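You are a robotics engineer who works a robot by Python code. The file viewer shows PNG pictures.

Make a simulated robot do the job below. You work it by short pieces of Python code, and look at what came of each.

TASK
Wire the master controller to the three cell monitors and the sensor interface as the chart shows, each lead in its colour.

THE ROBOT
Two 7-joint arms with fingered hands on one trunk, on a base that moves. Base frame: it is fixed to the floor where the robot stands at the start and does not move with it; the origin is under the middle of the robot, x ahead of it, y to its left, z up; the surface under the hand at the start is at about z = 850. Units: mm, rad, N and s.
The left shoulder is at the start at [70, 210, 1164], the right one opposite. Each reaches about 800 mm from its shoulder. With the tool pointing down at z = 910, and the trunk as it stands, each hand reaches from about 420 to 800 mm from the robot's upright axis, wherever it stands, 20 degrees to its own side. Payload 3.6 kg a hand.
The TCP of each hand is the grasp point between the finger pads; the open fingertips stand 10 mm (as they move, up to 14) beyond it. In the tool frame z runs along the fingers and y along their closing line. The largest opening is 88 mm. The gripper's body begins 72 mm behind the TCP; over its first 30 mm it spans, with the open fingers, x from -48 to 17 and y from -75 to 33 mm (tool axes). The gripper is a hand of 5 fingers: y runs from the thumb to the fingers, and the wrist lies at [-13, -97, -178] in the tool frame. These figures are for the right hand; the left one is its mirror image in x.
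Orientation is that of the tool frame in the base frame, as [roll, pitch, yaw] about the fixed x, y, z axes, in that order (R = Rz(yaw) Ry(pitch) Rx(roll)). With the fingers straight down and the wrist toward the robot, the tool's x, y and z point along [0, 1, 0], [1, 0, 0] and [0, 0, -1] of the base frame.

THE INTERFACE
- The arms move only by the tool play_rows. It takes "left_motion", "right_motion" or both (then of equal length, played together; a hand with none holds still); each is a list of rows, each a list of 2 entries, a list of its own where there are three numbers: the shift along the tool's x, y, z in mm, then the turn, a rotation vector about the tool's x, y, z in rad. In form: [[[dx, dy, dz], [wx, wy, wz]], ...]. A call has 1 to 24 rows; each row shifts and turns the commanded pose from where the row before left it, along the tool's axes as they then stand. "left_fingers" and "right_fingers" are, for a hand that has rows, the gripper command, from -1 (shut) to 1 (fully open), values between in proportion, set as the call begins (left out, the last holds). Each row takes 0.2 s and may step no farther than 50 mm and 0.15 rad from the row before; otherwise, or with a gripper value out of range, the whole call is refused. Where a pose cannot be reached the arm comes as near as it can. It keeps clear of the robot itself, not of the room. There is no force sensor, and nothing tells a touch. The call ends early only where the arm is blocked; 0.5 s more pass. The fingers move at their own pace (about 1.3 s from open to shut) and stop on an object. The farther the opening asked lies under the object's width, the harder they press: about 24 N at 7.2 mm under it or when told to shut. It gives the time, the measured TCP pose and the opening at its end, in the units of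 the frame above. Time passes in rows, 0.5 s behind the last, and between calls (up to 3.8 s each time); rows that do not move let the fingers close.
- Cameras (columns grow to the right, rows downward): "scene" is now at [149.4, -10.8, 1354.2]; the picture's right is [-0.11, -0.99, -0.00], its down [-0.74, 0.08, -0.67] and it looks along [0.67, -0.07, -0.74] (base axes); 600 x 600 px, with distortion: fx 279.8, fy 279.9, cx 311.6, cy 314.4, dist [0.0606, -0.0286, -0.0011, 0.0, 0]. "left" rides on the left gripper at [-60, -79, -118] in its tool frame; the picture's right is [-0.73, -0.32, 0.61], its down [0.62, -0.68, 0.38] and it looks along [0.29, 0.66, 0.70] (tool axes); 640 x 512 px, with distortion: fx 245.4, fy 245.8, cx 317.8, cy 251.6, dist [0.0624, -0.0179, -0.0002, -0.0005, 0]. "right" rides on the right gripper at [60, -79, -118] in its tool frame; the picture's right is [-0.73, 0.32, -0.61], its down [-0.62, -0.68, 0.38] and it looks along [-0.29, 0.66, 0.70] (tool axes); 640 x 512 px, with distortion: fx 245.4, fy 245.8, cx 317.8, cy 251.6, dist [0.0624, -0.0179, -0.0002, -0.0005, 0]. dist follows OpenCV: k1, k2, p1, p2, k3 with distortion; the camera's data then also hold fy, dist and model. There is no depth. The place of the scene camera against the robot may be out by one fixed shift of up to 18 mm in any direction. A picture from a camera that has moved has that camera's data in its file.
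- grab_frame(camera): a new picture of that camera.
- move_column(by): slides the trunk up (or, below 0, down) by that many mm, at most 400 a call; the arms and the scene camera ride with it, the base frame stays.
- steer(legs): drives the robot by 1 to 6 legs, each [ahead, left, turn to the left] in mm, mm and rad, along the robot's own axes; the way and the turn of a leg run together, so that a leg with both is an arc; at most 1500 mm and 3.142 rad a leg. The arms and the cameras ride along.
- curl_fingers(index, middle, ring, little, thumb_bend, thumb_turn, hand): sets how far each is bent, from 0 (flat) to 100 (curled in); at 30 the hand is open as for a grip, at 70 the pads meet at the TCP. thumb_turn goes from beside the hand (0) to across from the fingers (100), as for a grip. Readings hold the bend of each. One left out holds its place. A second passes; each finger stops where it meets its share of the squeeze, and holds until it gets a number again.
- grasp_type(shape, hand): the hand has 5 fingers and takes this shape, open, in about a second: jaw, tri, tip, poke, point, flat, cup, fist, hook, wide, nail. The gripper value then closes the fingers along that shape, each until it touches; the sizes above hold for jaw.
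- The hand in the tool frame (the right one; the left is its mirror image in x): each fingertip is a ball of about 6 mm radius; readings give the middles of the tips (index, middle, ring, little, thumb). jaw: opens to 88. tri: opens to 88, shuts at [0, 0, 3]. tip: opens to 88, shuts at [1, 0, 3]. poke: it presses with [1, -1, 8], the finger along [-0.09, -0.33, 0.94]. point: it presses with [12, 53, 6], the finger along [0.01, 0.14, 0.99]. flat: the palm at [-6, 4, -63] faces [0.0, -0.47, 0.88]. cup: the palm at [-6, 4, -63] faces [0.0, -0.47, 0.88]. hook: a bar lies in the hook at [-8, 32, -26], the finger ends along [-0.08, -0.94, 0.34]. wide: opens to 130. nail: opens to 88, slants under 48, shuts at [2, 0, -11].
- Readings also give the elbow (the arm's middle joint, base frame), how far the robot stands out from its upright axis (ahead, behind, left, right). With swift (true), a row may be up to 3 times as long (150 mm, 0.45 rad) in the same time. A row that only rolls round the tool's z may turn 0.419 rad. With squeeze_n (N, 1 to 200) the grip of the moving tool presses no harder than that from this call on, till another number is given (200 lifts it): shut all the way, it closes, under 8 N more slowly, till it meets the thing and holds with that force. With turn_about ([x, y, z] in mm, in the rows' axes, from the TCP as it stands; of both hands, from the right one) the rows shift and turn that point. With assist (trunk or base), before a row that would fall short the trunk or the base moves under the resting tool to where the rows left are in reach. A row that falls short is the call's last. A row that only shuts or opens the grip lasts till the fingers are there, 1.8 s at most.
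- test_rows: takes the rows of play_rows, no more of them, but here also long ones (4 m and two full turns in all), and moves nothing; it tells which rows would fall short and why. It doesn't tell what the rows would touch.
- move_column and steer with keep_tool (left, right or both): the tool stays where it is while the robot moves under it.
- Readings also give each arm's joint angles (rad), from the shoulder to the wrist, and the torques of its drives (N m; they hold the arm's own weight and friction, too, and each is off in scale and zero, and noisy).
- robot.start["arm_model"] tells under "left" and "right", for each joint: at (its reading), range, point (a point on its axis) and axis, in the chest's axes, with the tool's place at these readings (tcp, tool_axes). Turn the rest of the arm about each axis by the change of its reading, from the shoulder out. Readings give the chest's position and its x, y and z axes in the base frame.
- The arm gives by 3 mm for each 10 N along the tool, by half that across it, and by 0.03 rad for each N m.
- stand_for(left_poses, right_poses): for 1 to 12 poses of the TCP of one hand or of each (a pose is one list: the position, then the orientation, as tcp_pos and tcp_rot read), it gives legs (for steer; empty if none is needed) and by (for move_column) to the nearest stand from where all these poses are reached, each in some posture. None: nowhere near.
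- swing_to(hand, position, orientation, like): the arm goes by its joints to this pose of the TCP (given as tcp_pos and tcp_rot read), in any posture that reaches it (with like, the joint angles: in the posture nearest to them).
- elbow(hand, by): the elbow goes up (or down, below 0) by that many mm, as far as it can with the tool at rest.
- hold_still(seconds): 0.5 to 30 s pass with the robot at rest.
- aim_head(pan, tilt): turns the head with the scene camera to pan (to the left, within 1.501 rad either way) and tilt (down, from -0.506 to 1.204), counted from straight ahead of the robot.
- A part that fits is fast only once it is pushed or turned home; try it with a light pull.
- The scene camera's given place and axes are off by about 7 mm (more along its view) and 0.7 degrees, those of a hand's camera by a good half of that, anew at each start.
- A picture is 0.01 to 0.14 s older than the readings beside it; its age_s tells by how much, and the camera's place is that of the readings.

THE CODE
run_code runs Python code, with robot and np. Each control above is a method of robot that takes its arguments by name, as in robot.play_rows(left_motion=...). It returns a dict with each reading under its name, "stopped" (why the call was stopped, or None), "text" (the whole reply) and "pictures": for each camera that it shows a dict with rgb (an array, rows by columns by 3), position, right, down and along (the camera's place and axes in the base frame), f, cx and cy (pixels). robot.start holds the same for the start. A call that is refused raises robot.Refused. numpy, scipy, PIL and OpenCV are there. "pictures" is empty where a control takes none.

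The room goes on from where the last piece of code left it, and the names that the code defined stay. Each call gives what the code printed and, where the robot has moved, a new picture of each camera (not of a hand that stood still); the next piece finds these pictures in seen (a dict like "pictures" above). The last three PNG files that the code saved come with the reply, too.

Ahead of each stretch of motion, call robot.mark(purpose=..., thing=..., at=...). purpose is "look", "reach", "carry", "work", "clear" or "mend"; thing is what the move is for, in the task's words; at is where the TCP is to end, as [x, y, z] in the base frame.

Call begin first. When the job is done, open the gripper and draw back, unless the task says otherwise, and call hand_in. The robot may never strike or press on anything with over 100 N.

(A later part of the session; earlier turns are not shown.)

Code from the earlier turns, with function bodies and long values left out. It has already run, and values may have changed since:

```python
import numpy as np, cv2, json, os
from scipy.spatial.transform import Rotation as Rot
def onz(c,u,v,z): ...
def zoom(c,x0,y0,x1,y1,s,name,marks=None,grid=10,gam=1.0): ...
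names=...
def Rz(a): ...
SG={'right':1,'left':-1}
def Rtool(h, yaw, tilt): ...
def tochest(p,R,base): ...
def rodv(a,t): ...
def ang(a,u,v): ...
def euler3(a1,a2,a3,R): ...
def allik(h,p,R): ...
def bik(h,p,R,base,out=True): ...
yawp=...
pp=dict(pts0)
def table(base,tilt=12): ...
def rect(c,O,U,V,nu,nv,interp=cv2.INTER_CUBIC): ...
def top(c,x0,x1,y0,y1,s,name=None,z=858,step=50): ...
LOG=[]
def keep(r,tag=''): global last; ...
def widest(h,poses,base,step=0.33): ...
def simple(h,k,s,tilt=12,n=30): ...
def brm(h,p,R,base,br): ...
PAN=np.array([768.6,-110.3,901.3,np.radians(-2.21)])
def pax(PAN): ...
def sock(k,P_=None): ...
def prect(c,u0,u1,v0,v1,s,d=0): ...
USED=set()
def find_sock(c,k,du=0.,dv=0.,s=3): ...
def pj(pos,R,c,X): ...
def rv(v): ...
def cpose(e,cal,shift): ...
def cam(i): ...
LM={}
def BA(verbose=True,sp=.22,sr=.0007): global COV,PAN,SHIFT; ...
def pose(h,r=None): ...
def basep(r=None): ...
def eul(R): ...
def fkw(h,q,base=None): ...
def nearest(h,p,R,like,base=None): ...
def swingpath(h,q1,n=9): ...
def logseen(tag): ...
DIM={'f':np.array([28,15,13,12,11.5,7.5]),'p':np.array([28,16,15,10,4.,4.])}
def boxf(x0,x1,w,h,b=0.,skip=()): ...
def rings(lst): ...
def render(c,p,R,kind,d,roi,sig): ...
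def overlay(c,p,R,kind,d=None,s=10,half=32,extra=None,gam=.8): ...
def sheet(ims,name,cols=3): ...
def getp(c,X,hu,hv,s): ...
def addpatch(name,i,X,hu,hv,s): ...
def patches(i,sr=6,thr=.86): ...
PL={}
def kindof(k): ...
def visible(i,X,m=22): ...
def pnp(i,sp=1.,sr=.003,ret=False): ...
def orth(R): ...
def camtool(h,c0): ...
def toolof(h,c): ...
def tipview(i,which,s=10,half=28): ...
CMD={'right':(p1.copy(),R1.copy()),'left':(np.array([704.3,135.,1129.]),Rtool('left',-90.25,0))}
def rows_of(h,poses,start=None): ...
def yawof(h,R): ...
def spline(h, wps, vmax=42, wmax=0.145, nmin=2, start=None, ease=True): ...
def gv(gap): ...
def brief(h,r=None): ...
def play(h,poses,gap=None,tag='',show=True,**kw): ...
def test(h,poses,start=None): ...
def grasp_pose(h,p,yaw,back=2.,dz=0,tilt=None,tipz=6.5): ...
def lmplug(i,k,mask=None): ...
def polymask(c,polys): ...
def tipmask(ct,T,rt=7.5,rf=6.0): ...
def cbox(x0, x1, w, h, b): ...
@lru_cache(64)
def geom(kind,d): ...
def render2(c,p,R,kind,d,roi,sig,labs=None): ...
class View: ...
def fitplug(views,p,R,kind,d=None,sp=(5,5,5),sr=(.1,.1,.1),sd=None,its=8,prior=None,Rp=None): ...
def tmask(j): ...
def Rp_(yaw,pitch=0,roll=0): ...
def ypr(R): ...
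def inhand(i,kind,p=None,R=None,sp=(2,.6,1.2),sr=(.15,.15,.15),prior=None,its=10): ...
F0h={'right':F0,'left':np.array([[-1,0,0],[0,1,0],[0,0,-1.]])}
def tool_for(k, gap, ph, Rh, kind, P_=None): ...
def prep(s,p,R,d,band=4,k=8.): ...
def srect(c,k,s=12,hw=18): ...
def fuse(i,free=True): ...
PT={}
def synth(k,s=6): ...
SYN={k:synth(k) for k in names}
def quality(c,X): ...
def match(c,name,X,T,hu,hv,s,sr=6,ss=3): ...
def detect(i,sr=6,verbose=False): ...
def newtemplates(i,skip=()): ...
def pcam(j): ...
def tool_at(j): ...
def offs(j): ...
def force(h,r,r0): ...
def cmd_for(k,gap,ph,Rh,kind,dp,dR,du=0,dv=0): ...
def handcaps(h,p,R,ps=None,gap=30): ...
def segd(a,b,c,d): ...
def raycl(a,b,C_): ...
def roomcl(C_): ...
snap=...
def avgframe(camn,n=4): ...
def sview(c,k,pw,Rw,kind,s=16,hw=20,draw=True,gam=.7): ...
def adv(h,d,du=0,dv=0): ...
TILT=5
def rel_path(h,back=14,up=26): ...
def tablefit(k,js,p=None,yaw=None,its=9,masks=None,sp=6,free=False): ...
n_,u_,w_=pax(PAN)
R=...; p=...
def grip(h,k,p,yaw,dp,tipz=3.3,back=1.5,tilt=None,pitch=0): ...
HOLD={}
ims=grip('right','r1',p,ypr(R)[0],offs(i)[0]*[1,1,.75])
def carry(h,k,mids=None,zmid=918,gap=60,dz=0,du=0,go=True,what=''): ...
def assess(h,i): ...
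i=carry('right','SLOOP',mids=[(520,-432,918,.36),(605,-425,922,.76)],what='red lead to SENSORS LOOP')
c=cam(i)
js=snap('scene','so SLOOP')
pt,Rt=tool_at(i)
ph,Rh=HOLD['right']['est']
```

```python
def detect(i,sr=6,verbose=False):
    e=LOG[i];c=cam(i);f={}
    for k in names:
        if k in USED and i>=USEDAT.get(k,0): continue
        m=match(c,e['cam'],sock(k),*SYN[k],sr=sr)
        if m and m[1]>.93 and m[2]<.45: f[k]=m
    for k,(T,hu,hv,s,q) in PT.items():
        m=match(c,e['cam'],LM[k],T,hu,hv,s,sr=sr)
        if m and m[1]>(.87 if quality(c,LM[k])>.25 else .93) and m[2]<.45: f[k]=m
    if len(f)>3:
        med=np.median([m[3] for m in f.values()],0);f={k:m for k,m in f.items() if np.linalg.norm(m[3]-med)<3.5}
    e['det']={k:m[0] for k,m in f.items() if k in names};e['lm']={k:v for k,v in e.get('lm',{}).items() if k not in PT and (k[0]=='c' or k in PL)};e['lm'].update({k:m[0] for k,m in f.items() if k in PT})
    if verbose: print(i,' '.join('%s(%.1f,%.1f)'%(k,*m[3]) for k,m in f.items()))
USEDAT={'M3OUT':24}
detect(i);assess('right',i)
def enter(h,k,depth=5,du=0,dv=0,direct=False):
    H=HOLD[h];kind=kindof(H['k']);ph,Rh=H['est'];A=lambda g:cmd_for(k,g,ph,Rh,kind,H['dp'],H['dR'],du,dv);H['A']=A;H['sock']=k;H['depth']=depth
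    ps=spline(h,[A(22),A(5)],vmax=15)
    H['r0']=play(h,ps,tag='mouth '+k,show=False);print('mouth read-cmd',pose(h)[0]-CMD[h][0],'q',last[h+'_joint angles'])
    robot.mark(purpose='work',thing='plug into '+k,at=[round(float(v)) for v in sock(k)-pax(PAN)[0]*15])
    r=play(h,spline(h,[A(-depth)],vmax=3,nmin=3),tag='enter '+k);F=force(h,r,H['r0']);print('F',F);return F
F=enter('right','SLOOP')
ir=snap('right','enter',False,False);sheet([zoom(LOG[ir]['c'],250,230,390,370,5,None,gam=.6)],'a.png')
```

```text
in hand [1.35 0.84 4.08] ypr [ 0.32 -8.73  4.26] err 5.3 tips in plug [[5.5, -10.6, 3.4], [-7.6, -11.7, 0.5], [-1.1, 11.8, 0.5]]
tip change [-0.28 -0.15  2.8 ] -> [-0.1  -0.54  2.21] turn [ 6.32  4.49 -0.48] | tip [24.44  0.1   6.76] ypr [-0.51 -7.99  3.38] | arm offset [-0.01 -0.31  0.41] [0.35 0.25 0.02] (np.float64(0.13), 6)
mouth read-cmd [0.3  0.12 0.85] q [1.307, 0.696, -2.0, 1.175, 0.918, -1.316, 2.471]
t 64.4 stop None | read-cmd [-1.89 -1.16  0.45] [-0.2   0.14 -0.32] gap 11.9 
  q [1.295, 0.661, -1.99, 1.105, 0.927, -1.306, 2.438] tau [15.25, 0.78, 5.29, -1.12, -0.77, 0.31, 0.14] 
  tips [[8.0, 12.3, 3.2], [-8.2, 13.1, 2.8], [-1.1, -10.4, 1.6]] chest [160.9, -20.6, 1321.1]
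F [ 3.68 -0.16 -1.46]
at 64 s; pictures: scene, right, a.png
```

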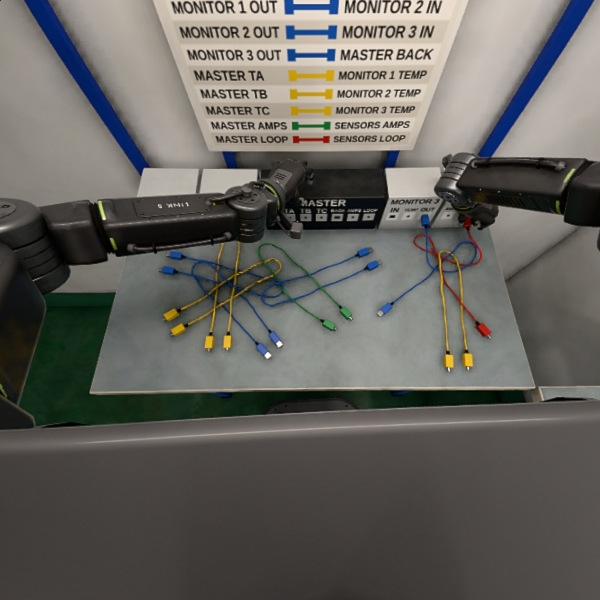

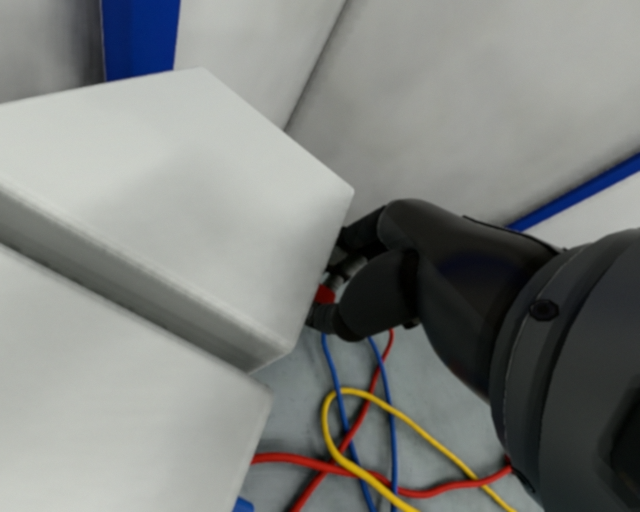

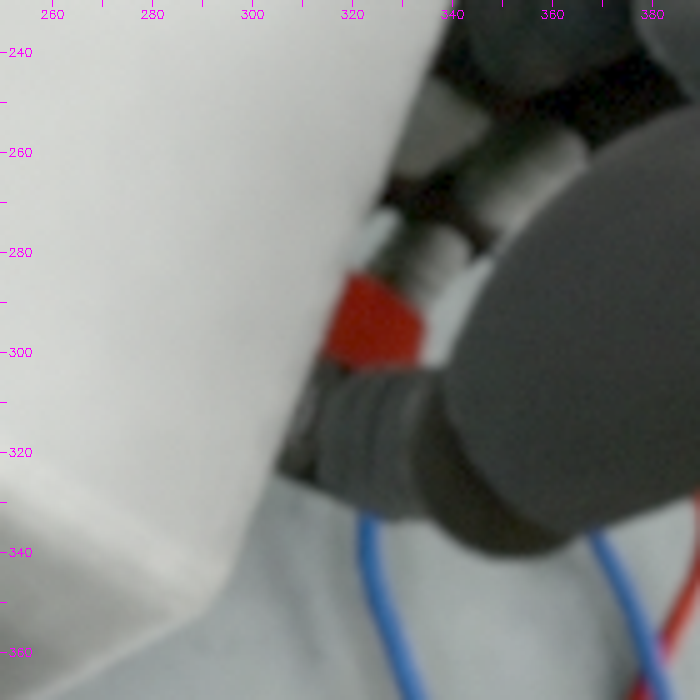

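```python
def home(h,extra=9,pull=2.0):
    H=HOLD[h];d=DIM[kindof(H['k'])][3]+(.3 if kindof(H['k'])=='f' else 0);A=H['A']
    r=play(h,spline(h,[A(-d-extra)],vmax=3,nmin=4),gap=0,squeeze_n=14,tag='home '+H['sock']);F=force(h,r,H['r0']);print('F',F,'zero at',round(d+extra-F[0]/1.87,1));H['Fh']=F
    return F
def pull(h,f=3.5):
    H=HOLD[h];d=(H['Fh'][0]+f)/1.87
    r=play(h,spline(h,[adv(h,-d)],vmax=4,nmin=3),tag='pull '+H['sock']);F=force(h,r,H['r0']);print('pull F',F);return F
F=home('right')
if F[0]>12: pull('right')
js=snap('scene','SLOOP');c=pcam(js)
sheet([overlay(c,sock('SLOOP')-n_*14,Rz(PAN[3]),'p',s=20,half=14,gam=.6),overlay(c,sock('M3OUT')-n_*14,Rz(PAN[3]),'f',s=20,half=14,gam=.6)],'a.png')
```

```text
t 65.9 stop None | read-cmd [-3.28 -1.02  0.15] [-0.09  0.25 -0.48] gap 10.4 
  q [1.281, 0.614, -1.974, 1.007, 0.944, -1.292, 2.389] tau [19.48, -0.59, 6.37, -1.05, -1.77, 1.86, 0.3] 
  tips [[5.6, 11.0, 2.0], [-7.9, 10.6, 2.4], [-1.2, -9.5, 1.1]] chest [158.5, -21.9, 1322.0]
F [13.13  0.16 -2.25] zero at 11.0
t 67.4 stop None | read-cmd [ 3.51  1.41 -0.35] [-0.1  -0.09 -0.02] gap 11.1 
  q [1.29, 0.646, -1.976, 1.073, 0.925, -1.302, 2.423] tau [13.08, 3.76, 3.32, -0.36, 0.07, -1.12, 0.01] 
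  tips [[7.2, 11.4, 3.7], [-6.6, 10.3, 1.5], [1.8, -10.8, 1.3]] chest [163.4, -21.1, 1321.0]
pull F [-4.99 -0.85  0.47]
at 67 s; pictures: scene, right, a.png
```

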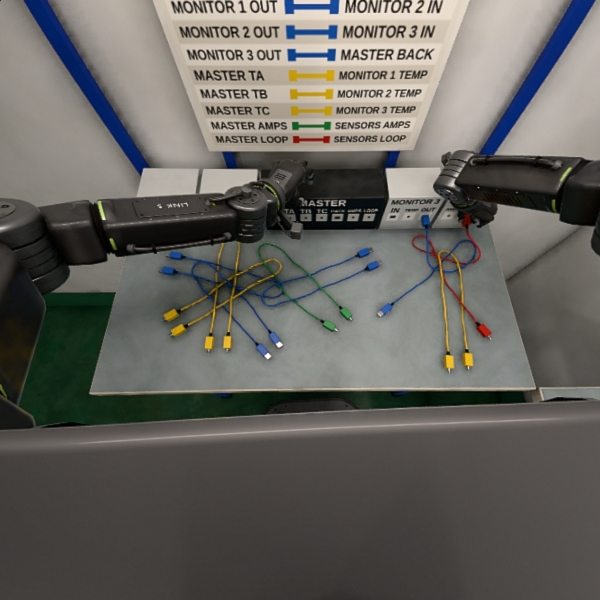

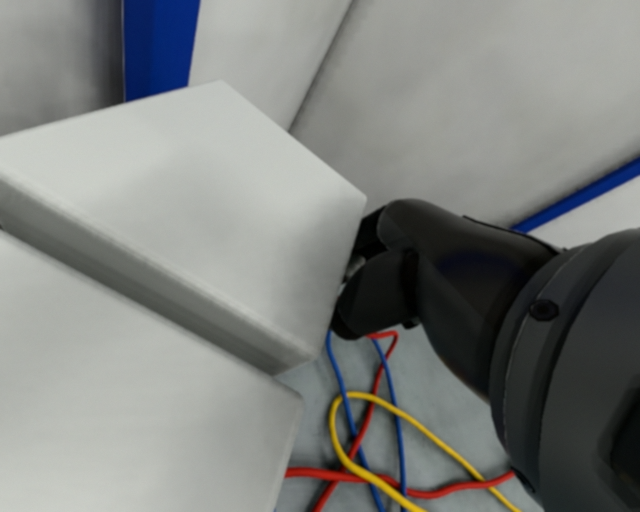

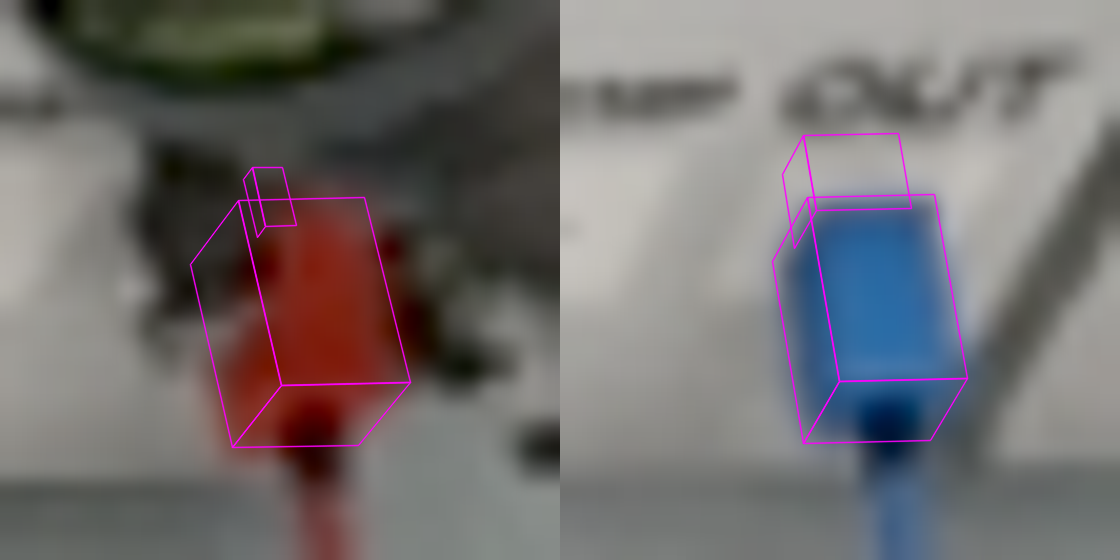

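```python
def letgo(h,what,wp2=None,gap=25):
    n,u,w=pax(PAN);cp,cR=CMD[h];k=HOLD[h]['sock'];y0=yawof(h,cR)
    wp=[(cp-n*12+w*24,cR)]+(wp2 if wp2 is not None else [(cp-n*75+w*40,Rtool(h,y0+SG[h]*22,5))])
    robot.mark(purpose='clear',thing=what,at=[round(float(v)) for v in wp[-1][0]])
    play(h,[CMD[h]]+spline(h,wp,vmax=32),gap=gap,tag='clear '+k,show=False);USED.add(k);USEDAT[k]=len(LOG)-2
    i=snap(h,'clear '+k);return i
def checkplug(i,k,kind,show=True):
    n,u,w=pax(PAN);c=pcam(i);p0=sock(k)-n*14;R0=Rz(PAN[3]);m=tmask(i) if LOG[i]['cam']!='scene' else None
    d=DIM[kind].copy();d[3]=2.1 if kind=='p' else 1.5;d[5]=1 if kind=='p' else d[5]
    v=View(c,LOG[i]['cam'],p0,R0,kind,d,mask=m,pad=10);p,R,_,sd=fitplug([v],p0,R0,kind,d=d,sp=(5,.2,.2),sr=(.15 if kind=='p' else .03,.02,.02),its=8)
    print(k,'stands out %.2f mm'%(-(p-p0)@n),'side',R0.T@(p-p0),'ypr',ypr(R0.T@R),'err %.1f'%v.err,'sd %.2f'%sd[0]);return overlay(c,p0,R0,kind,s=7,half=36,gam=.7)
i=letgo('right','red plug in SENSORS LOOP');print(list(LOG[i]['det']),list(LOG[i]['lm']))
ims=[checkplug(i,'SLOOP','p')]
if visible(i,sock('M3OUT')-n_*14,40): ims.append(checkplug(i,'M3OUT','f'))
sheet(ims,'a.png')
```

```text
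['SAMPS'] ['LM3OUT', 'LSLOOP', 'Tss0', 'Tss1', 'Tss2']
SLOOP stands out 2.16 mm side [-2.16  0.03 -0.16] ypr [-0.15  0.79 -3.86] err 5.0 sd 0.09
M3OUT stands out -0.19 mm side [ 0.19  0.16 -0.64] ypr [ 0.34  1.61 -1.08] err 5.1 sd 0.07
at 70 s; pictures: scene, right, a.png
```

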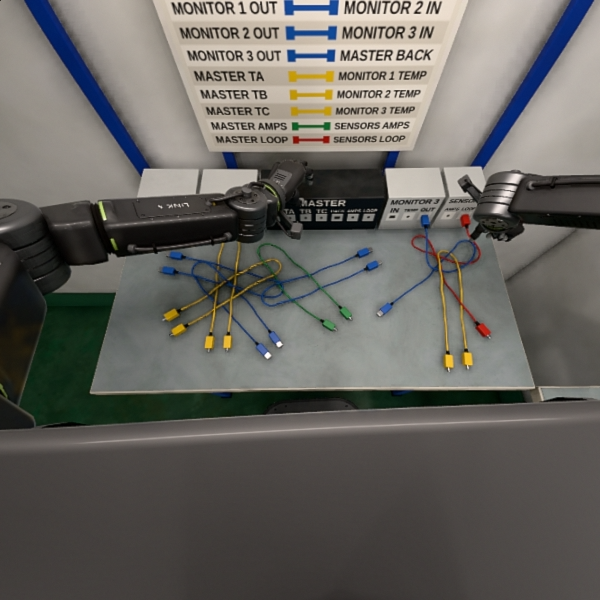

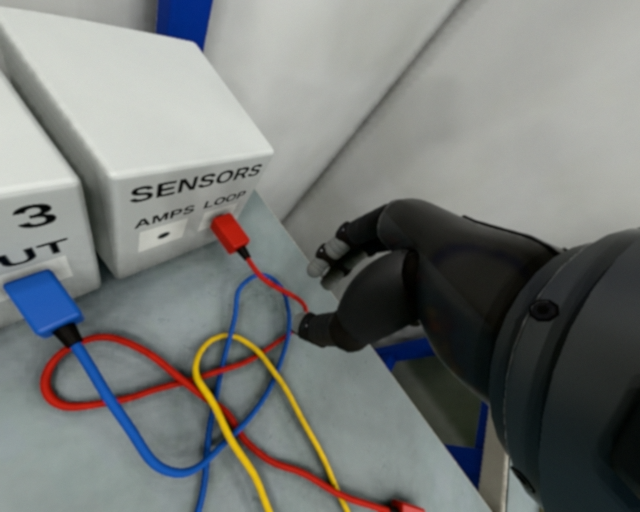

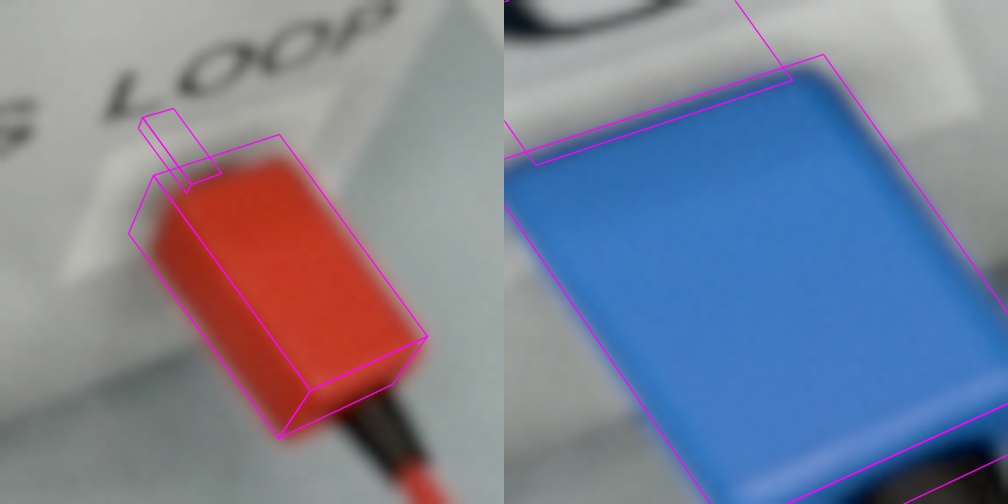

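```python
def simple(h,k,s,tilt=5,n=26):
    y0=SG[h]*((SG[h]*yawp[k]+100)%360-100);a=np.r_[pp[k][:2],861];b=sock(s)+[-86,3,3];ps=[(a,Rtool(h,y0,tilt))]
    for t in np.linspace(0,1,n): ps.append((a+(b-a)*t+[0,0,30*(1-t)+15*np.sin(np.pi*t)],Rtool(h,y0+(-2-y0)*t,tilt)))
    ps+= [(b+[40,0,0],Rtool(h,-2,tilt)),(b+[75,-2,0],Rtool(h,-2,tilt))];return ps
def endm(h,s,base): return min(brm(h,sock(s)+[dx,0,3],Rtool(h,-2,5),base,'A') for dx in (-10,-86))
print('reference',endm('right','M3OUT',(160,-20,0,1321)),endm('right','SLOOP',(160,-20,0,1321)))
for hd in (0,-.3,-.6):
  for bx in (130,160):
    for by in (-120,-180,-250):
        base=(bx,by,hd,1320);print(base,'L',' '.join('%s:%.2f'%(s,m) for s in names[:15] for m in [endm('left',s,base)] if m>0))
for hd in (0,.3):
    for by in (60,120,200,300,420,530):
        base=(160,by,hd,1320);print(base,'R',' '.join('%s:%.2f'%(s,m) for s in names for m in [endm('right',s,base)] if m>0))
for base in [(160,200,0,1320),(160,300,0,1320),(160,200,.3,1320),(160,300,.3,1320),(160,300,.6,1320),(160,300,.3,1250)]:
    v,path=widest('right',simple('right','b2','M3IN'),base);print(base,round(v,2),path[0] if path else '',path[-1][0] if path else '')
```

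```text
reference 0.1346404452909411 0.21372823788161432
(130, -120, 0, 1320) L 
(130, -180, 0, 1320) L 
(130, -250, 0, 1320) L 
(160, -120, 0, 1320) L M1T:0.25 M1OUT:0.20 M2IN:0.17 M2T:0.14 M2OUT:0.14 SEND:0.12
(160, -180, 0, 1320) L M1OUT:0.27 M2IN:0.20 M2T:0.17 M2OUT:0.16 SEND:0.13 TA:0.11 TB:0.11
(160, -250, 0, 1320) L M2IN:0.28 M2T:0.24 M2OUT:0.19 SEND:0.16 TA:0.14 TB:0.13 TC:0.11 BACK:0.10
(130, -120, -0.3, 1320) L M1IN:0.31 M1T:0.26 M1OUT:0.22 M2IN:0.16 M2T:0.14 M2OUT:0.12 SEND:0.08 TA:0.05 TB:0.04 TC:0.05
(130, -180, -0.3, 1320) L M1T:0.34 M1OUT:0.28 M2IN:0.22 M2T:0.17 M2OUT:0.14 SEND:0.12 TA:0.08 TB:0.05 TC:0.03 BACK:0.03 AMPS:0.05
(130, -250, -0.3, 1320) L M1OUT:0.40 M2IN:0.30 M2T:0.25 M2OUT:0.21 SEND:0.15 TA:0.13 TB:0.11 TC:0.07 BACK:0.04 AMPS:0.02 LOOP:0.02
(160, -120, -0.3, 1320) L M1IN:0.28 M1T:0.23 M1OUT:0.18 M2IN:0.12 M2T:0.10 M2OUT:0.05
(160, -180, -0.3, 1320) L M1IN:0.39 M1T:0.31 M1OUT:0.25 M2IN:0.18 M2T:0.14 M2OUT:0.10 SEND:0.05 TA:0.00
(160, -250, -0.3, 1320) L M1T:0.46 M1OUT:0.38 M2IN:0.27 M2T:0.22 M2OUT:0.17 SEND:0.11 TA:0.08 TB:0.03
(130, -120, -0.6, 1320) L M1OUT:0.17 M2IN:0.13 M2T:0.12 M2OUT:0.07
(130, -180, -0.6, 1320) L M2IN:0.17 M2T:0.15 M2OUT:0.11 SEND:0.06 TA:0.01
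(130, -250, -0.6, 1320) L M2OUT:0.13 SEND:0.12 TA:0.09 TB:0.04
(160, -120, -0.6, 1320) L M2IN:0.01 M2T:0.06 M2OUT:0.01
(160, -180, -0.6, 1320) L M2T:0.06 M2OUT:0.08
(160, -250, -0.6, 1320) L SEND:0.09 TA:0.05
(160, 60, 0, 1320) R BACK:0.10 AMPS:0.11 LOOP:0.13 M3IN:0.13 M3T:0.16 M3OUT:0.20 SAMPS:0.25 SLOOP:0.30
(160, 120, 0, 1320) R TB:0.08 TC:0.10 BACK:0.12 AMPS:0.14 LOOP:0.14 M3IN:0.18 M3T:0.21 M3OUT:0.25
(160, 200, 0, 1320) R TA:0.11 TB:0.12 TC:0.14 BACK:0.14 AMPS:0.16 LOOP:0.20 M3IN:0.25 M3T:0.30
(160, 300, 0, 1320) R M2OUT:0.11 SEND:0.13 TA:0.15 TB:0.15 TC:0.18 BACK:0.22 AMPS:0.25
(160, 420, 0, 1320) R M2IN:0.12 M2T:0.14 M2OUT:0.16 SEND:0.18 TA:0.22 TB:0.26
(160, 530, 0, 1320) R M1T:0.12 M1OUT:0.15 M2IN:0.17 M2T:0.19 M2OUT:0.23
(160, 60, 0.3, 1320) R LOOP:0.03 M3IN:0.11 M3T:0.13 M3OUT:0.15 SAMPS:0.25 SLOOP:0.30
(160, 120, 0.3, 1320) R BACK:0.01 AMPS:0.05 LOOP:0.12 M3IN:0.14 M3T:0.19 M3OUT:0.25 SAMPS:0.35 SLOOP:0.42
(160, 200, 0.3, 1320) R TB:0.02 TC:0.06 BACK:0.12 AMPS:0.15 LOOP:0.17 M3IN:0.25 M3T:0.32 M3OUT:0.40
(160, 300, 0.3, 1320) R SEND:0.05 TA:0.10 TB:0.13 TC:0.17 BACK:0.20 AMPS:0.25 LOOP:0.32 M3IN:0.45
(160, 420, 0.3, 1320) R M2IN:0.04 M2T:0.09 M2OUT:0.12 SEND:0.17 TA:0.20 TB:0.25 TC:0.32 BACK:0.40 AMPS:0.49
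(160, 530, 0.3, 1320) R M1IN:0.02 M1T:0.07 M1OUT:0.11 M2IN:0.14 M2T:0.18 M2OUT:0.21 SEND:0.31 TA:0.38 TB:0.46
(160, 200, 0, 1320) 0.16 (array([ 1.29, -0.  ,  2.4 ,  0.65,  0.42,  1.26, -0.65]), array([ 355.98, -228.27, -105.32])) [ 1.36 -0.06  2.23  0.81  0.41  0.62 -1.61]
(160, 300, 0, 1320) -9  
(160, 200, 0.3, 1320) 0.34 (array([ 1.27,  0.12,  2.2 ,  1.08, -2.32, -1.08,  2.18]), array([ 350.57, -269.68, -104.65])) [ 1.22  0.06  1.93  1.17 -1.85 -0.59  0.93]
(160, 300, 0.3, 1320) 0.29 (array([ 1.18,  0.44,  2.28,  0.73, -2.46, -1.14,  2.18]), array([ 308.68, -359.75, -118.56])) [ 1.09  0.36  1.84  0.83 -1.75 -0.68  0.92]
(160, 300, 0.6, 1320) 0.32 (array([ 0.98,  0.68,  2.26,  0.88, -2.11, -1.11,  1.93]), array([ 243.32, -420.03, -140.17])) [ 0.83  0.62  1.9   0.94 -1.32 -0.76  0.67]
(160, 300, 0.3, 1250) 0.33 (array([ 1.41,  0.36,  2.21,  1.04, -2.5 , -1.09,  2.05]), array([ 339.87, -340.17,  -59.56])) [ 1.3   0.3   1.85  1.06 -1.78 -0.69  0.71]
at 70 s; pictures: none, as the robot has not moved
```

```python
js2=snap('scene','SLOOP out')
for j in (js,js2):
    for k,kind in (('SLOOP','p'),('M3OUT','f')): checkplug(j,k,kind)
c=pcam(i);print(pnp(i,.5,.0012))
sheet([zoom(c,190,190,270,270,9,None,gam=.8),zoom(LOG[ir]['c'],290,260,370,340,9,None,gam=.6)],'a.png')
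```

```text
SLOOP stands out 1.56 mm side [-1.56  0.04 -0.03] ypr [-0.75  0.59 -3.6 ] err 8.4 sd 0.79
M3OUT stands out 0.82 mm side [-0.82  0.02 -0.02] ypr [-0.07  0.3  -0.31] err 6.7 sd 0.50
SLOOP stands out 1.58 mm side [-1.58  0.05 -0.04] ypr [-0.59 -0.13 -4.78] err 6.1 sd 0.34
M3OUT stands out 0.87 mm side [-0.87  0.01 -0.01] ypr [-0.12 -0.08 -0.18] err 6.6 sd 0.53
(array([ 0.46,  0.03, -0.66,  0.31, -0.07, -0.62]), np.float64(0.17), 6)
at 70 s; pictures: a.png
```

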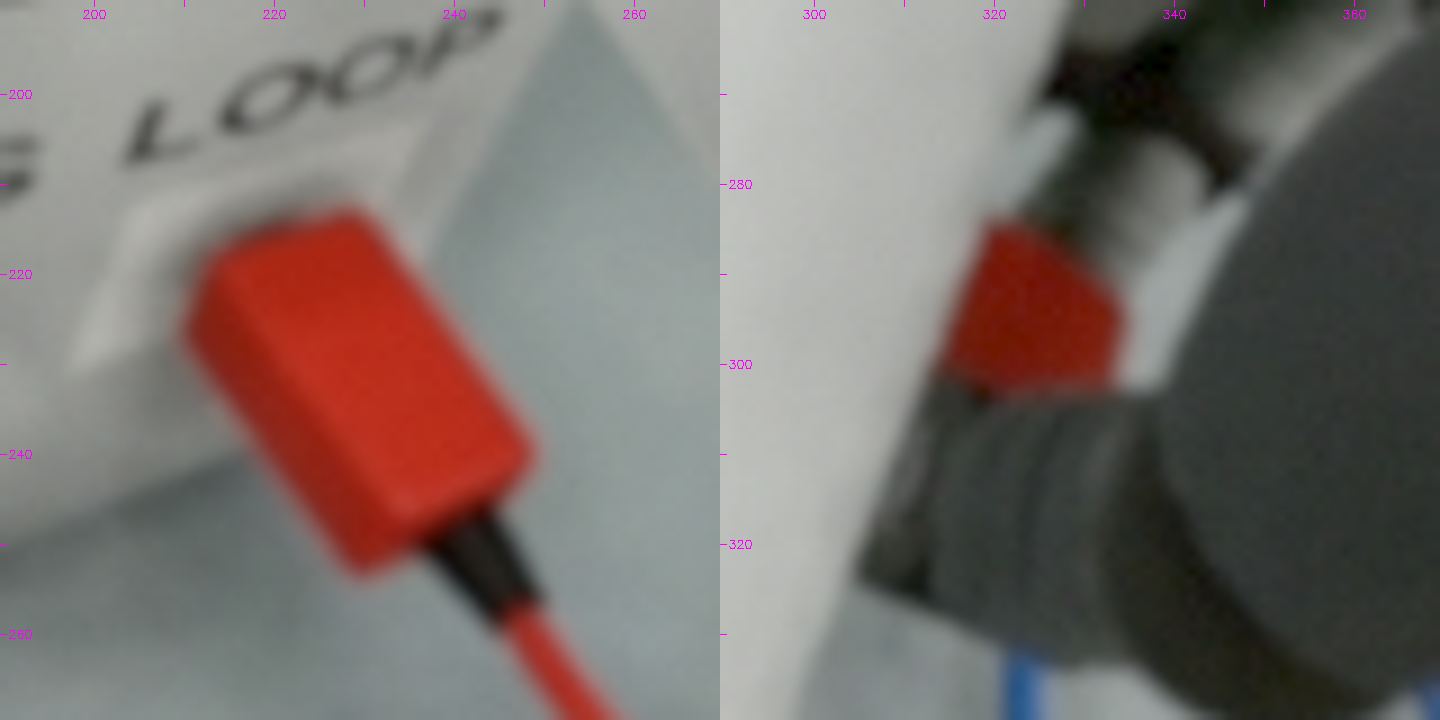

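```python
H=HOLD['right'];n_,u_,w_=pax(PAN);YW=np.degrees(PAN[3])
R=Rtool('right',YW,8);dp=np.array([0,-.3,.4]);dR=H['dR']
pc=sock('SLOOP')-n_*16.1;g=(pc-n_*2.5-R[:,2]*3.0-dp,dR.T@R)
robot.mark(purpose='mend',thing='red plug in SENSORS LOOP',at=[round(float(v)) for v in g[0]])
r0=play('right',spline('right',[(g[0]-n_*12+w_*24,g[1]),g],vmax=26),tag='regrip')
ia=snap('right','regrip',False);ja=snap('scene','regrip')
r=play('right',[CMD['right']],gap=0,squeeze_n=14,tag='regrip close');print(force('right',r,r0))
robot.mark(purpose='work',thing='red plug into SENSORS LOOP',at=[round(float(v)) for v in g[0]+n_*2])
r=play('right',spline('right',[adv('right',11)],vmax=3,nmin=4),tag='repress');print(force('right',r,r0))
ib=snap('right','repress',False,False);jb=snap('scene','repress')
for j in (ja,jb):
    for k,kind in (('SLOOP','p'),('M3OUT','f')): checkplug(j,k,kind)
sheet([zoom(LOG[j]['c'],290,260,370,340,7,None,gam=.6) for j in (ia,ib)]+[overlay(pcam(j),sock('SLOOP')-n_*14,Rz(PAN[3]),'p',s=20,half=14,gam=.6) for j in (ja,jb)],'a.png',2)
```

```text
t 71.6 stop None | read-cmd [ 0.7  -1.13  1.17] [ 0.08  0.01 -0.09] gap 25.4 
  q [1.321, 0.679, -2.004, 1.103, 0.991, -1.257, 2.412] tau [13.88, 1.63, 4.56, -1.15, -0.4, -0.23, 0.12] 
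  tips [[7.5, 17.1, 3.3], [-7.5, 18.1, 3.6], [-0.3, -20.4, 1.8]] chest [161.4, -21.4, 1320.9]
t 72.9 stop None | read-cmd [ 1.   -0.83  0.77] [ 0.02 -0.04 -0.04] gap 11.9 
  q [1.319, 0.679, -2.004, 1.103, 0.99, -1.255, 2.414] tau [14.73, 2.5, 4.47, -0.53, -0.33, -0.36, 0.1] 
  tips [[7.8, 10.9, 2.8], [-7.4, 11.8, 2.9], [0.1, -11.8, 1.5]] chest [161.6, -21.2, 1320.8]
[-1.16  0.65  1.65]
t 74.3 stop None | read-cmd [-4.09 -1.07  0.27] [ 0.03  0.13 -0.15] gap 10.5 
  q [1.304, 0.644, -1.991, 1.03, 1.005, -1.243, 2.375] tau [17.91, -1.59, 6.98, -1.33, -1.38, 1.97, 0.33] 
  tips [[7.8, 10.9, 2.8], [-7.3, 11.2, 4.0], [-3.5, -11.9, 1.5]] chest [156.9, -21.0, 1321.5]
[12.3   1.59 -2.55]
SLOOP stands out 1.77 mm side [-1.77 -0.02  0.01] ypr [-0.76  0.71 -2.64] err 6.8 sd 0.69
M3OUT stands out 0.55 mm side [-0.55 -0.02  0.02] ypr [ 0.08 -0.05 -0.37] err 6.5 sd 0.46
SLOOP stands out 2.22 mm side [-2.22 -0.09  0.06] ypr [ 0.11 -0.02  0.02] err 8.4 sd 0.90
M3OUT stands out 0.56 mm side [-0.56  0.01  0.  ] ypr [-0.11  0.05 -0.13] err 6.3 sd 0.54
at 74 s; pictures: scene, right, a.png
```

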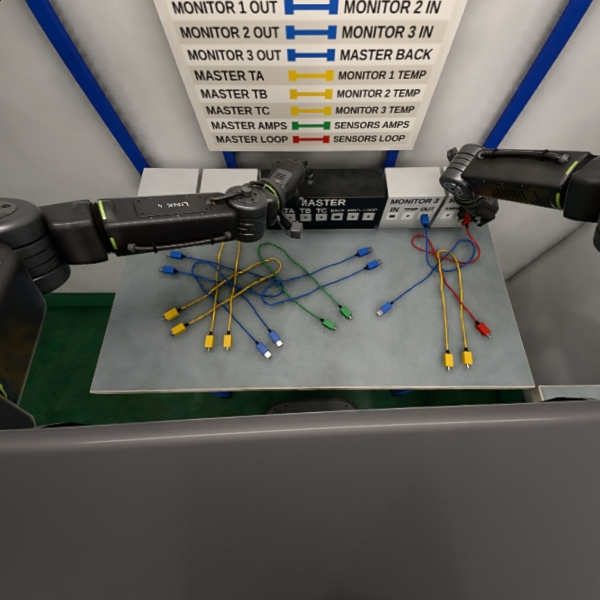

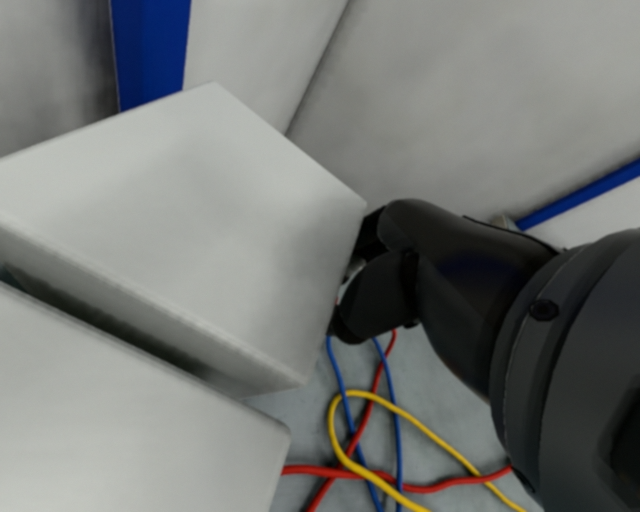

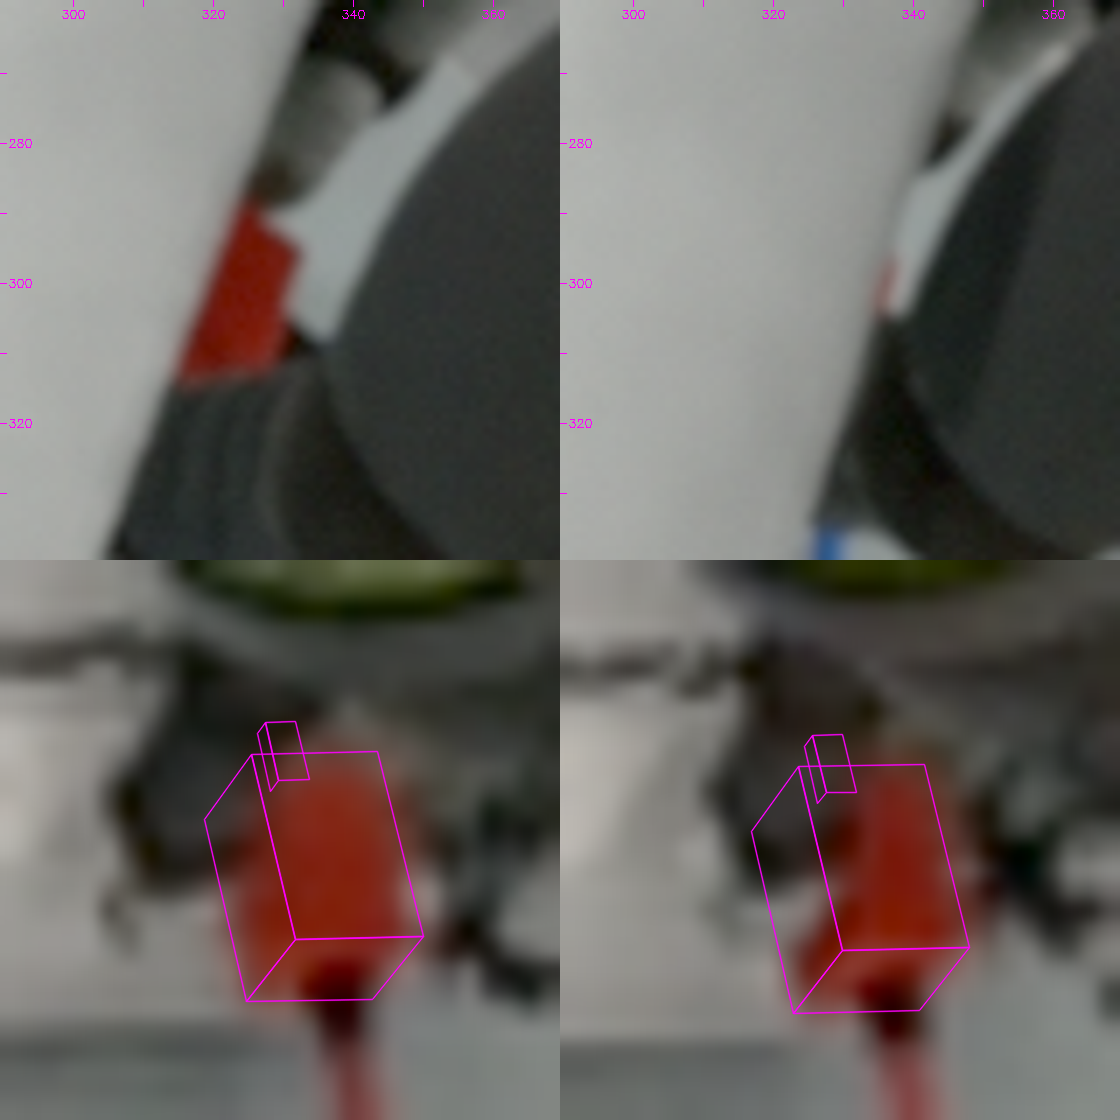

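```python
r=play('right',spline('right',[adv('right',3.5)],nmin=2),gap=0,squeeze_n=17,tag='repress2');F=force('right',r,r0);print(F)
ic=snap('right','repress2',False,False);jc=snap('scene','repress2')
r=play('right',spline('right',[adv('right',-(F[0]+2.5)/2.04)],vmax=4,nmin=3),tag='pull2');print(force('right',r,r0))
id_=snap('right','pull2',False,False);jd=snap('scene','pull2')
sheet([zoom(LOG[j]['c'],290,260,370,340,7,None,gam=.6) for j in (ic,id_)]+[overlay(pcam(j),sock('SLOOP')-n_*14,Rz(PAN[3]),'p',s=20,half=14,gam=.6) for j in (jc,jd)],'a.png',2)
```

```text
t 75.2 stop None | read-cmd [-7.59 -0.12  1.17] [ 0.09  0.3  -0.37] gap 10.6 
  q [1.299, 0.632, -1.986, 1.004, 1.012, -1.239, 2.361] tau [20.74, -1.49, 7.31, -2.54, -2.22, 2.66, 0.48] 
  tips [[7.3, 10.8, 3.7], [-5.9, 11.0, 2.8], [-3.4, -13.0, 1.9]] chest [157.1, -20.3, 1320.7]
[18.24 -0.48 -2.64]
t 76.5 stop None | read-cmd [ 0.67 -0.45  1.17] [ 0.02 -0.1  -0.15] gap 9.7 
  q [1.321, 0.653, -2.026, 1.059, 1.014, -1.234, 2.402] tau [14.09, 1.41, 3.96, -0.19, -0.24, 0.27, 0.11] 
  tips [[8.3, 10.9, 2.7], [-5.5, 11.1, 4.7], [-2.4, -11.9, 2.1]] chest [161.8, -21.1, 1322.3]
[ 1.5   0.96 -2.58]
at 77 s; pictures: scene, a.png
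```

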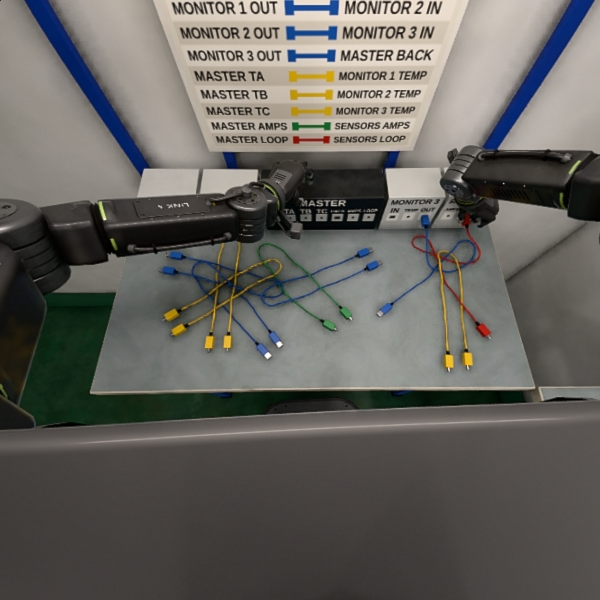

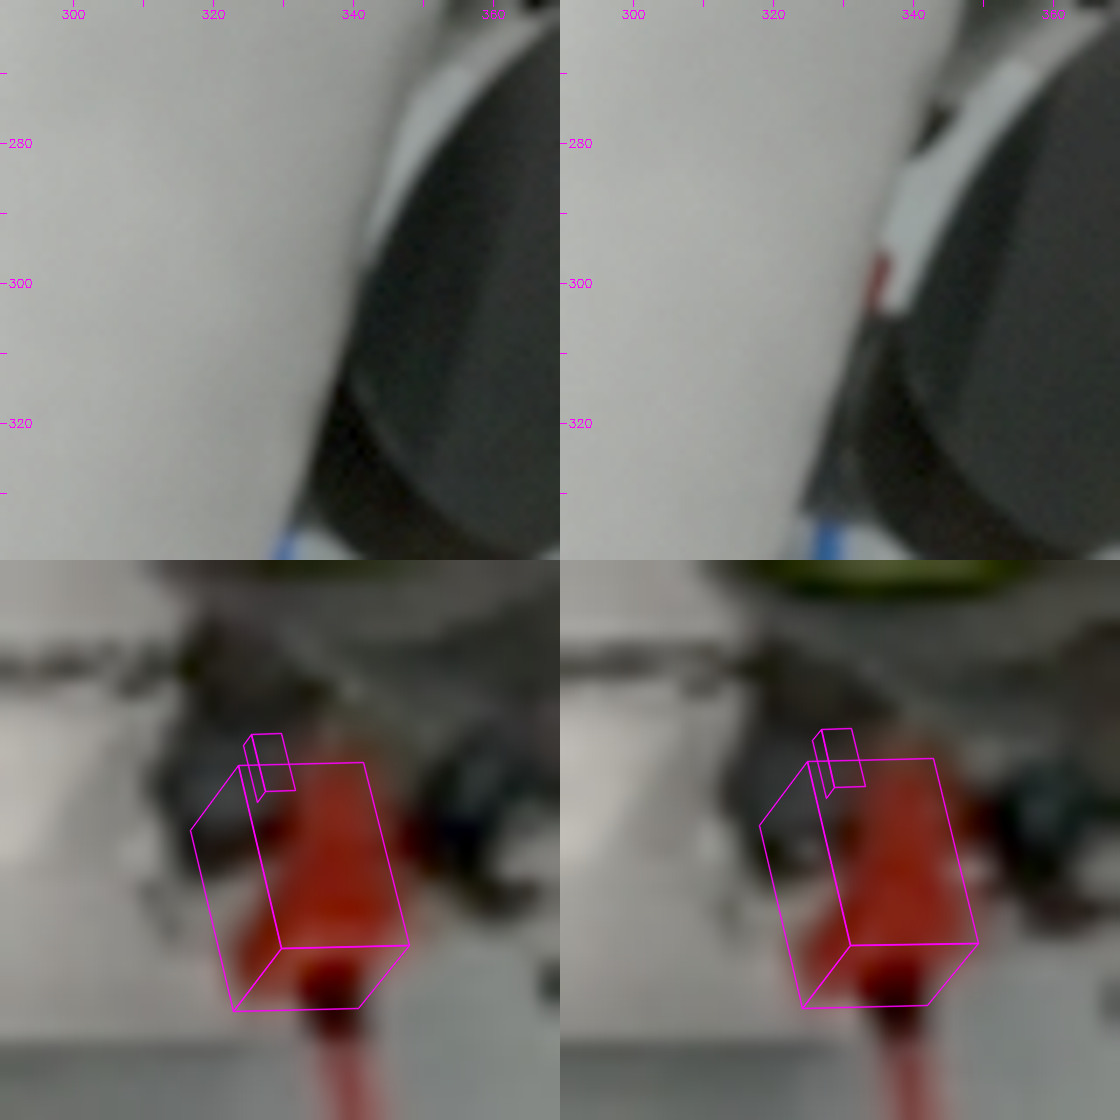

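```python
r=play('right',spline('right',[adv('right',-3.8)],nmin=2),tag='pull3');print(force('right',r,r0))
ie=snap('right','pull3',False,False);je=snap('scene','pull3')
sheet([zoom(LOG[j]['c'],290,260,370,340,7,None,gam=.6) for j in (id_,ie)]+[overlay(pcam(j),sock('SLOOP')-n_*14,Rz(PAN[3]),'p',s=20,half=14,gam=.6) for j in (jd,je)],'a.png',2)
```

```text
t 77.3 stop None | read-cmd [3.57 0.19 1.47] [ 0.01 -0.33  0.02] gap 9.7 
  q [1.325, 0.665, -2.026, 1.086, 1.004, -1.237, 2.417] tau [10.87, 2.63, 2.93, 0.55, 0.62, -0.84, -0.11] 
  tips [[8.3, 10.9, 2.7], [-5.5, 11.1, 4.7], [-1.4, -12.3, 2.8]] chest [163.0, -21.0, 1323.6]
[-6.19  1.42 -1.78]
at 77 s; pictures: scene, a.png
```

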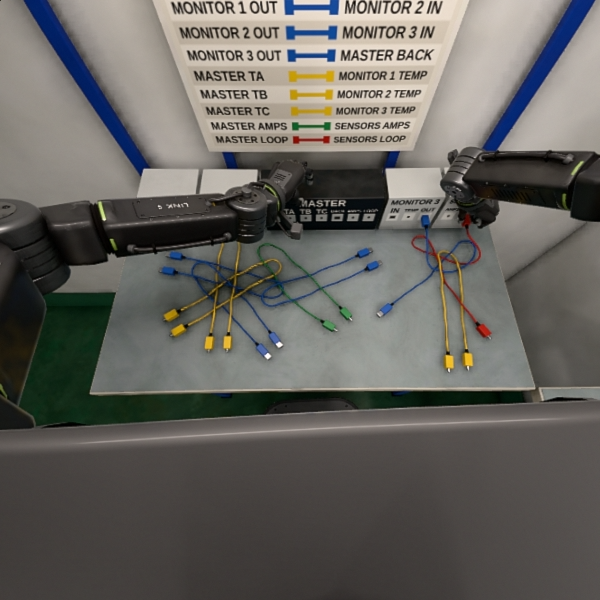

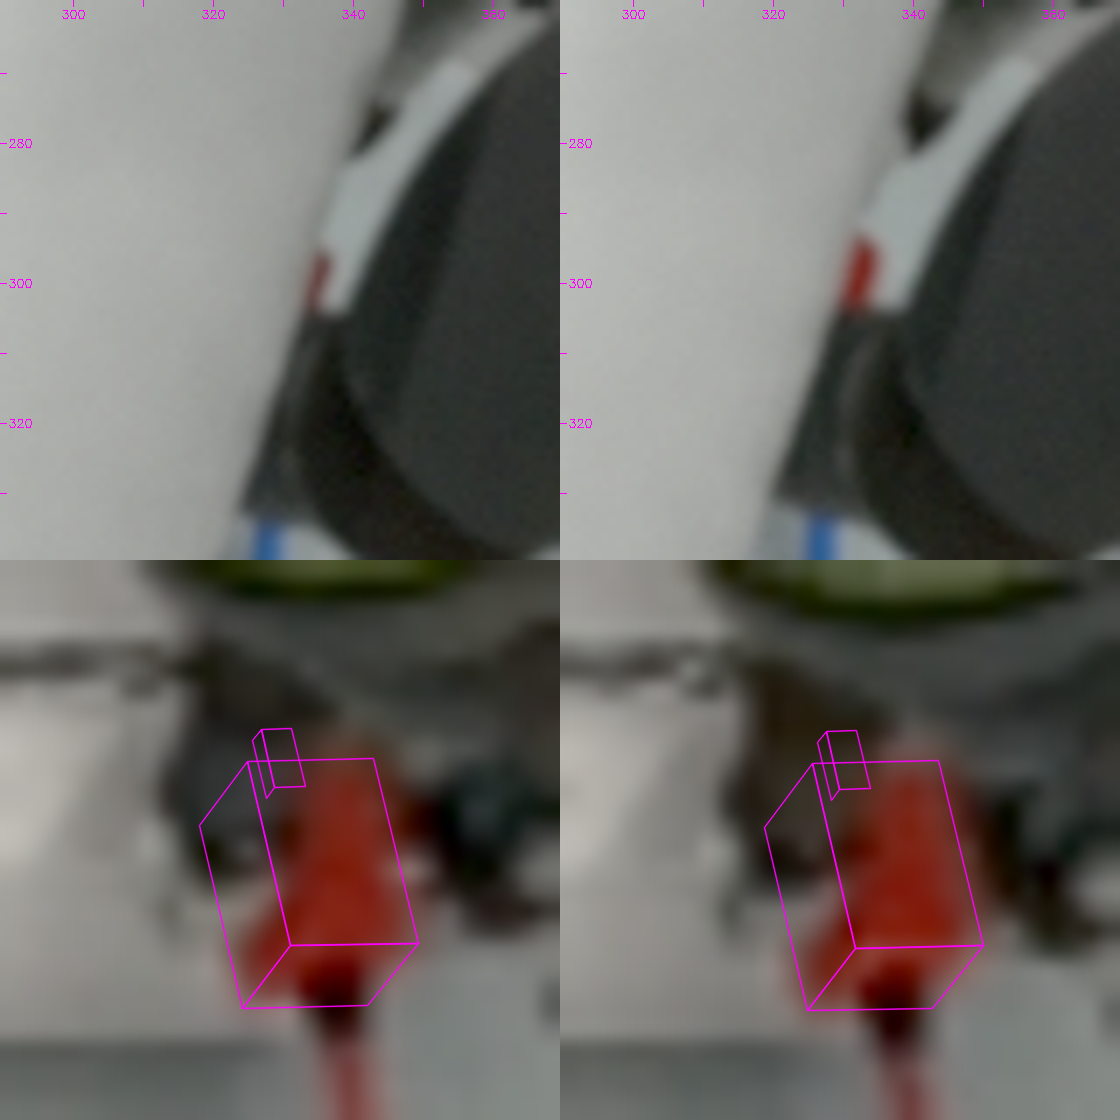

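```python
i=letgo('right','red plug in SENSORS LOOP',wp2=[(CMD['right'][0]-n_*85+w_*55,Rtool('right',30,5))])
print(newtemplates(i,skip=('LM3OUT','LM3T','LM3IN')));detect(i)
ims=[checkplug(i,'SLOOP','p')]
if visible(i,sock('M3OUT')-n_*14,40): ims.append(checkplug(i,'M3OUT','f'))
sheet(ims,'a.png')
```

```text
['Tss0', 'Tss2']
SLOOP stands out 0.68 mm side [-0.68  0.35 -0.25] ypr [-0.26  1.82 -2.6 ] err 4.9 sd 0.11
M3OUT stands out -0.30 mm side [ 0.3   0.14 -0.42] ypr [ 0.39  1.25 -1.35] err 5.4 sd 0.10
at 80 s; pictures: scene, right, a.png
```

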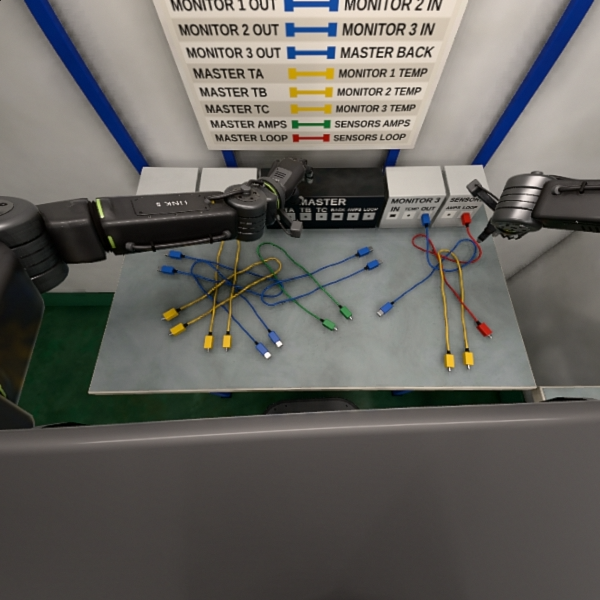

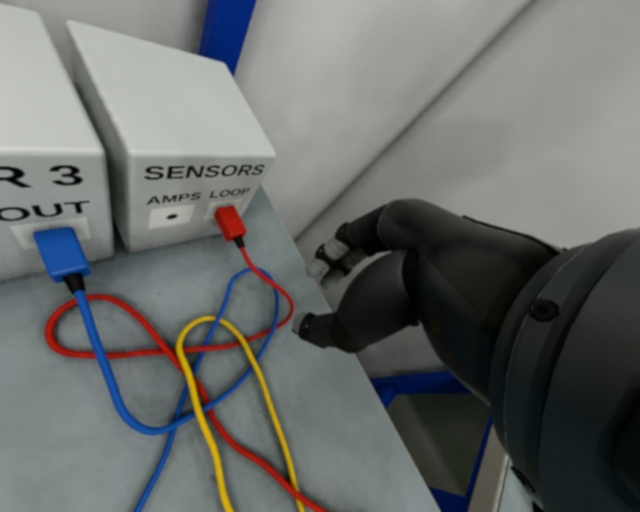

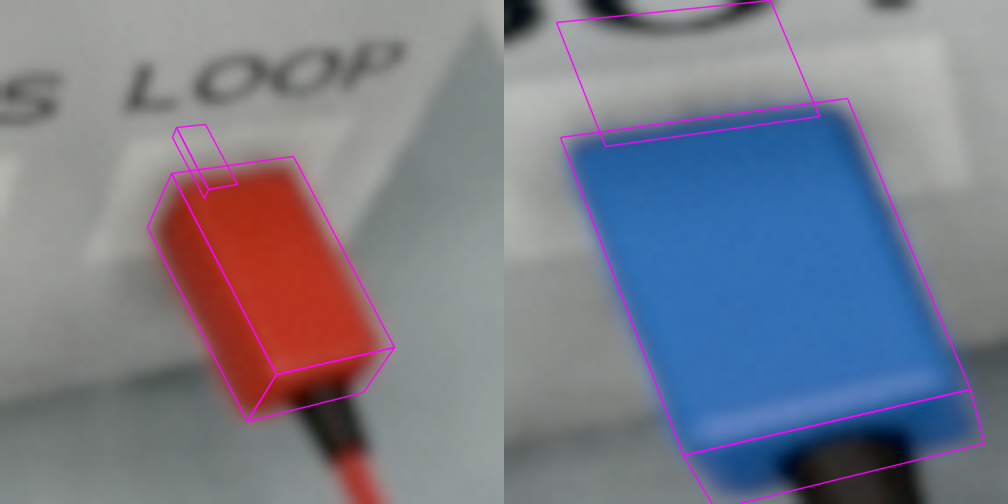

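```python
c3=cam(3);print('wall foot',onz(c3,528,335,0),onz(c3,516,290,0),onz(cam(0),560,545,0))
for base in [(160,-150,0,1320),(160,-180,0,1320),(170,-180,0,1320),(160,-180,0,1290),(160,-210,0,1300)]:
    print(base,' '.join('%s>%s:%.2f'%(k,s_,widest('left',simple('left',k,s_),base)[0]) for k,s_ in [('b1','M2OUT'),('y3','TB'),('y4','M2T'),('y2','TA'),('b7','M2IN'),('b8','M1OUT')]))
print(pose('right'),last['right_elbow'],pose('left')[0])
```

```text
wall foot [  475.45 -1064.99     0.  ] [  715.33 -1081.52     0.  ] [ 129.77 -929.59    0.  ]
(160, -150, 0, 1320) b1>M2OUT:0.14 y3>TB:-5.00 y4>M2T:0.17 y2>TA:0.04 b7>M2IN:0.18 b8>M1OUT:0.24
(160, -180, 0, 1320) b1>M2OUT:0.15 y3>TB:0.11 y4>M2T:0.17 y2>TA:0.03 b7>M2IN:0.21 b8>M1OUT:0.27
(170, -180, 0, 1320) b1>M2OUT:0.14 y3>TB:0.11 y4>M2T:0.17 y2>TA:0.01 b7>M2IN:0.21 b8>M1OUT:0.26
(160, -180, 0, 1290) b1>M2OUT:0.12 y3>TB:0.10 y4>M2T:0.15 y2>TA:0.02 b7>M2IN:0.18 b8>M1OUT:0.22
(160, -210, 0, 1300) b1>M2OUT:0.14 y3>TB:0.10 y4>M2T:0.18 y2>TA:0.01 b7>M2IN:0.22 b8>M1OUT:0.27
(array([ 650.5, -424.8,  955.8]), array([[ 0.86,  0.5 ,  0.08],
       [ 0.5 , -0.87,  0.04],
       [ 0.09,  0.  , -1.  ]])) [383.7, -496.2, 1301.0] [ 759.6  -28.2 1000.8]
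at 80 s; pictures: none, as the robot has not moved
```

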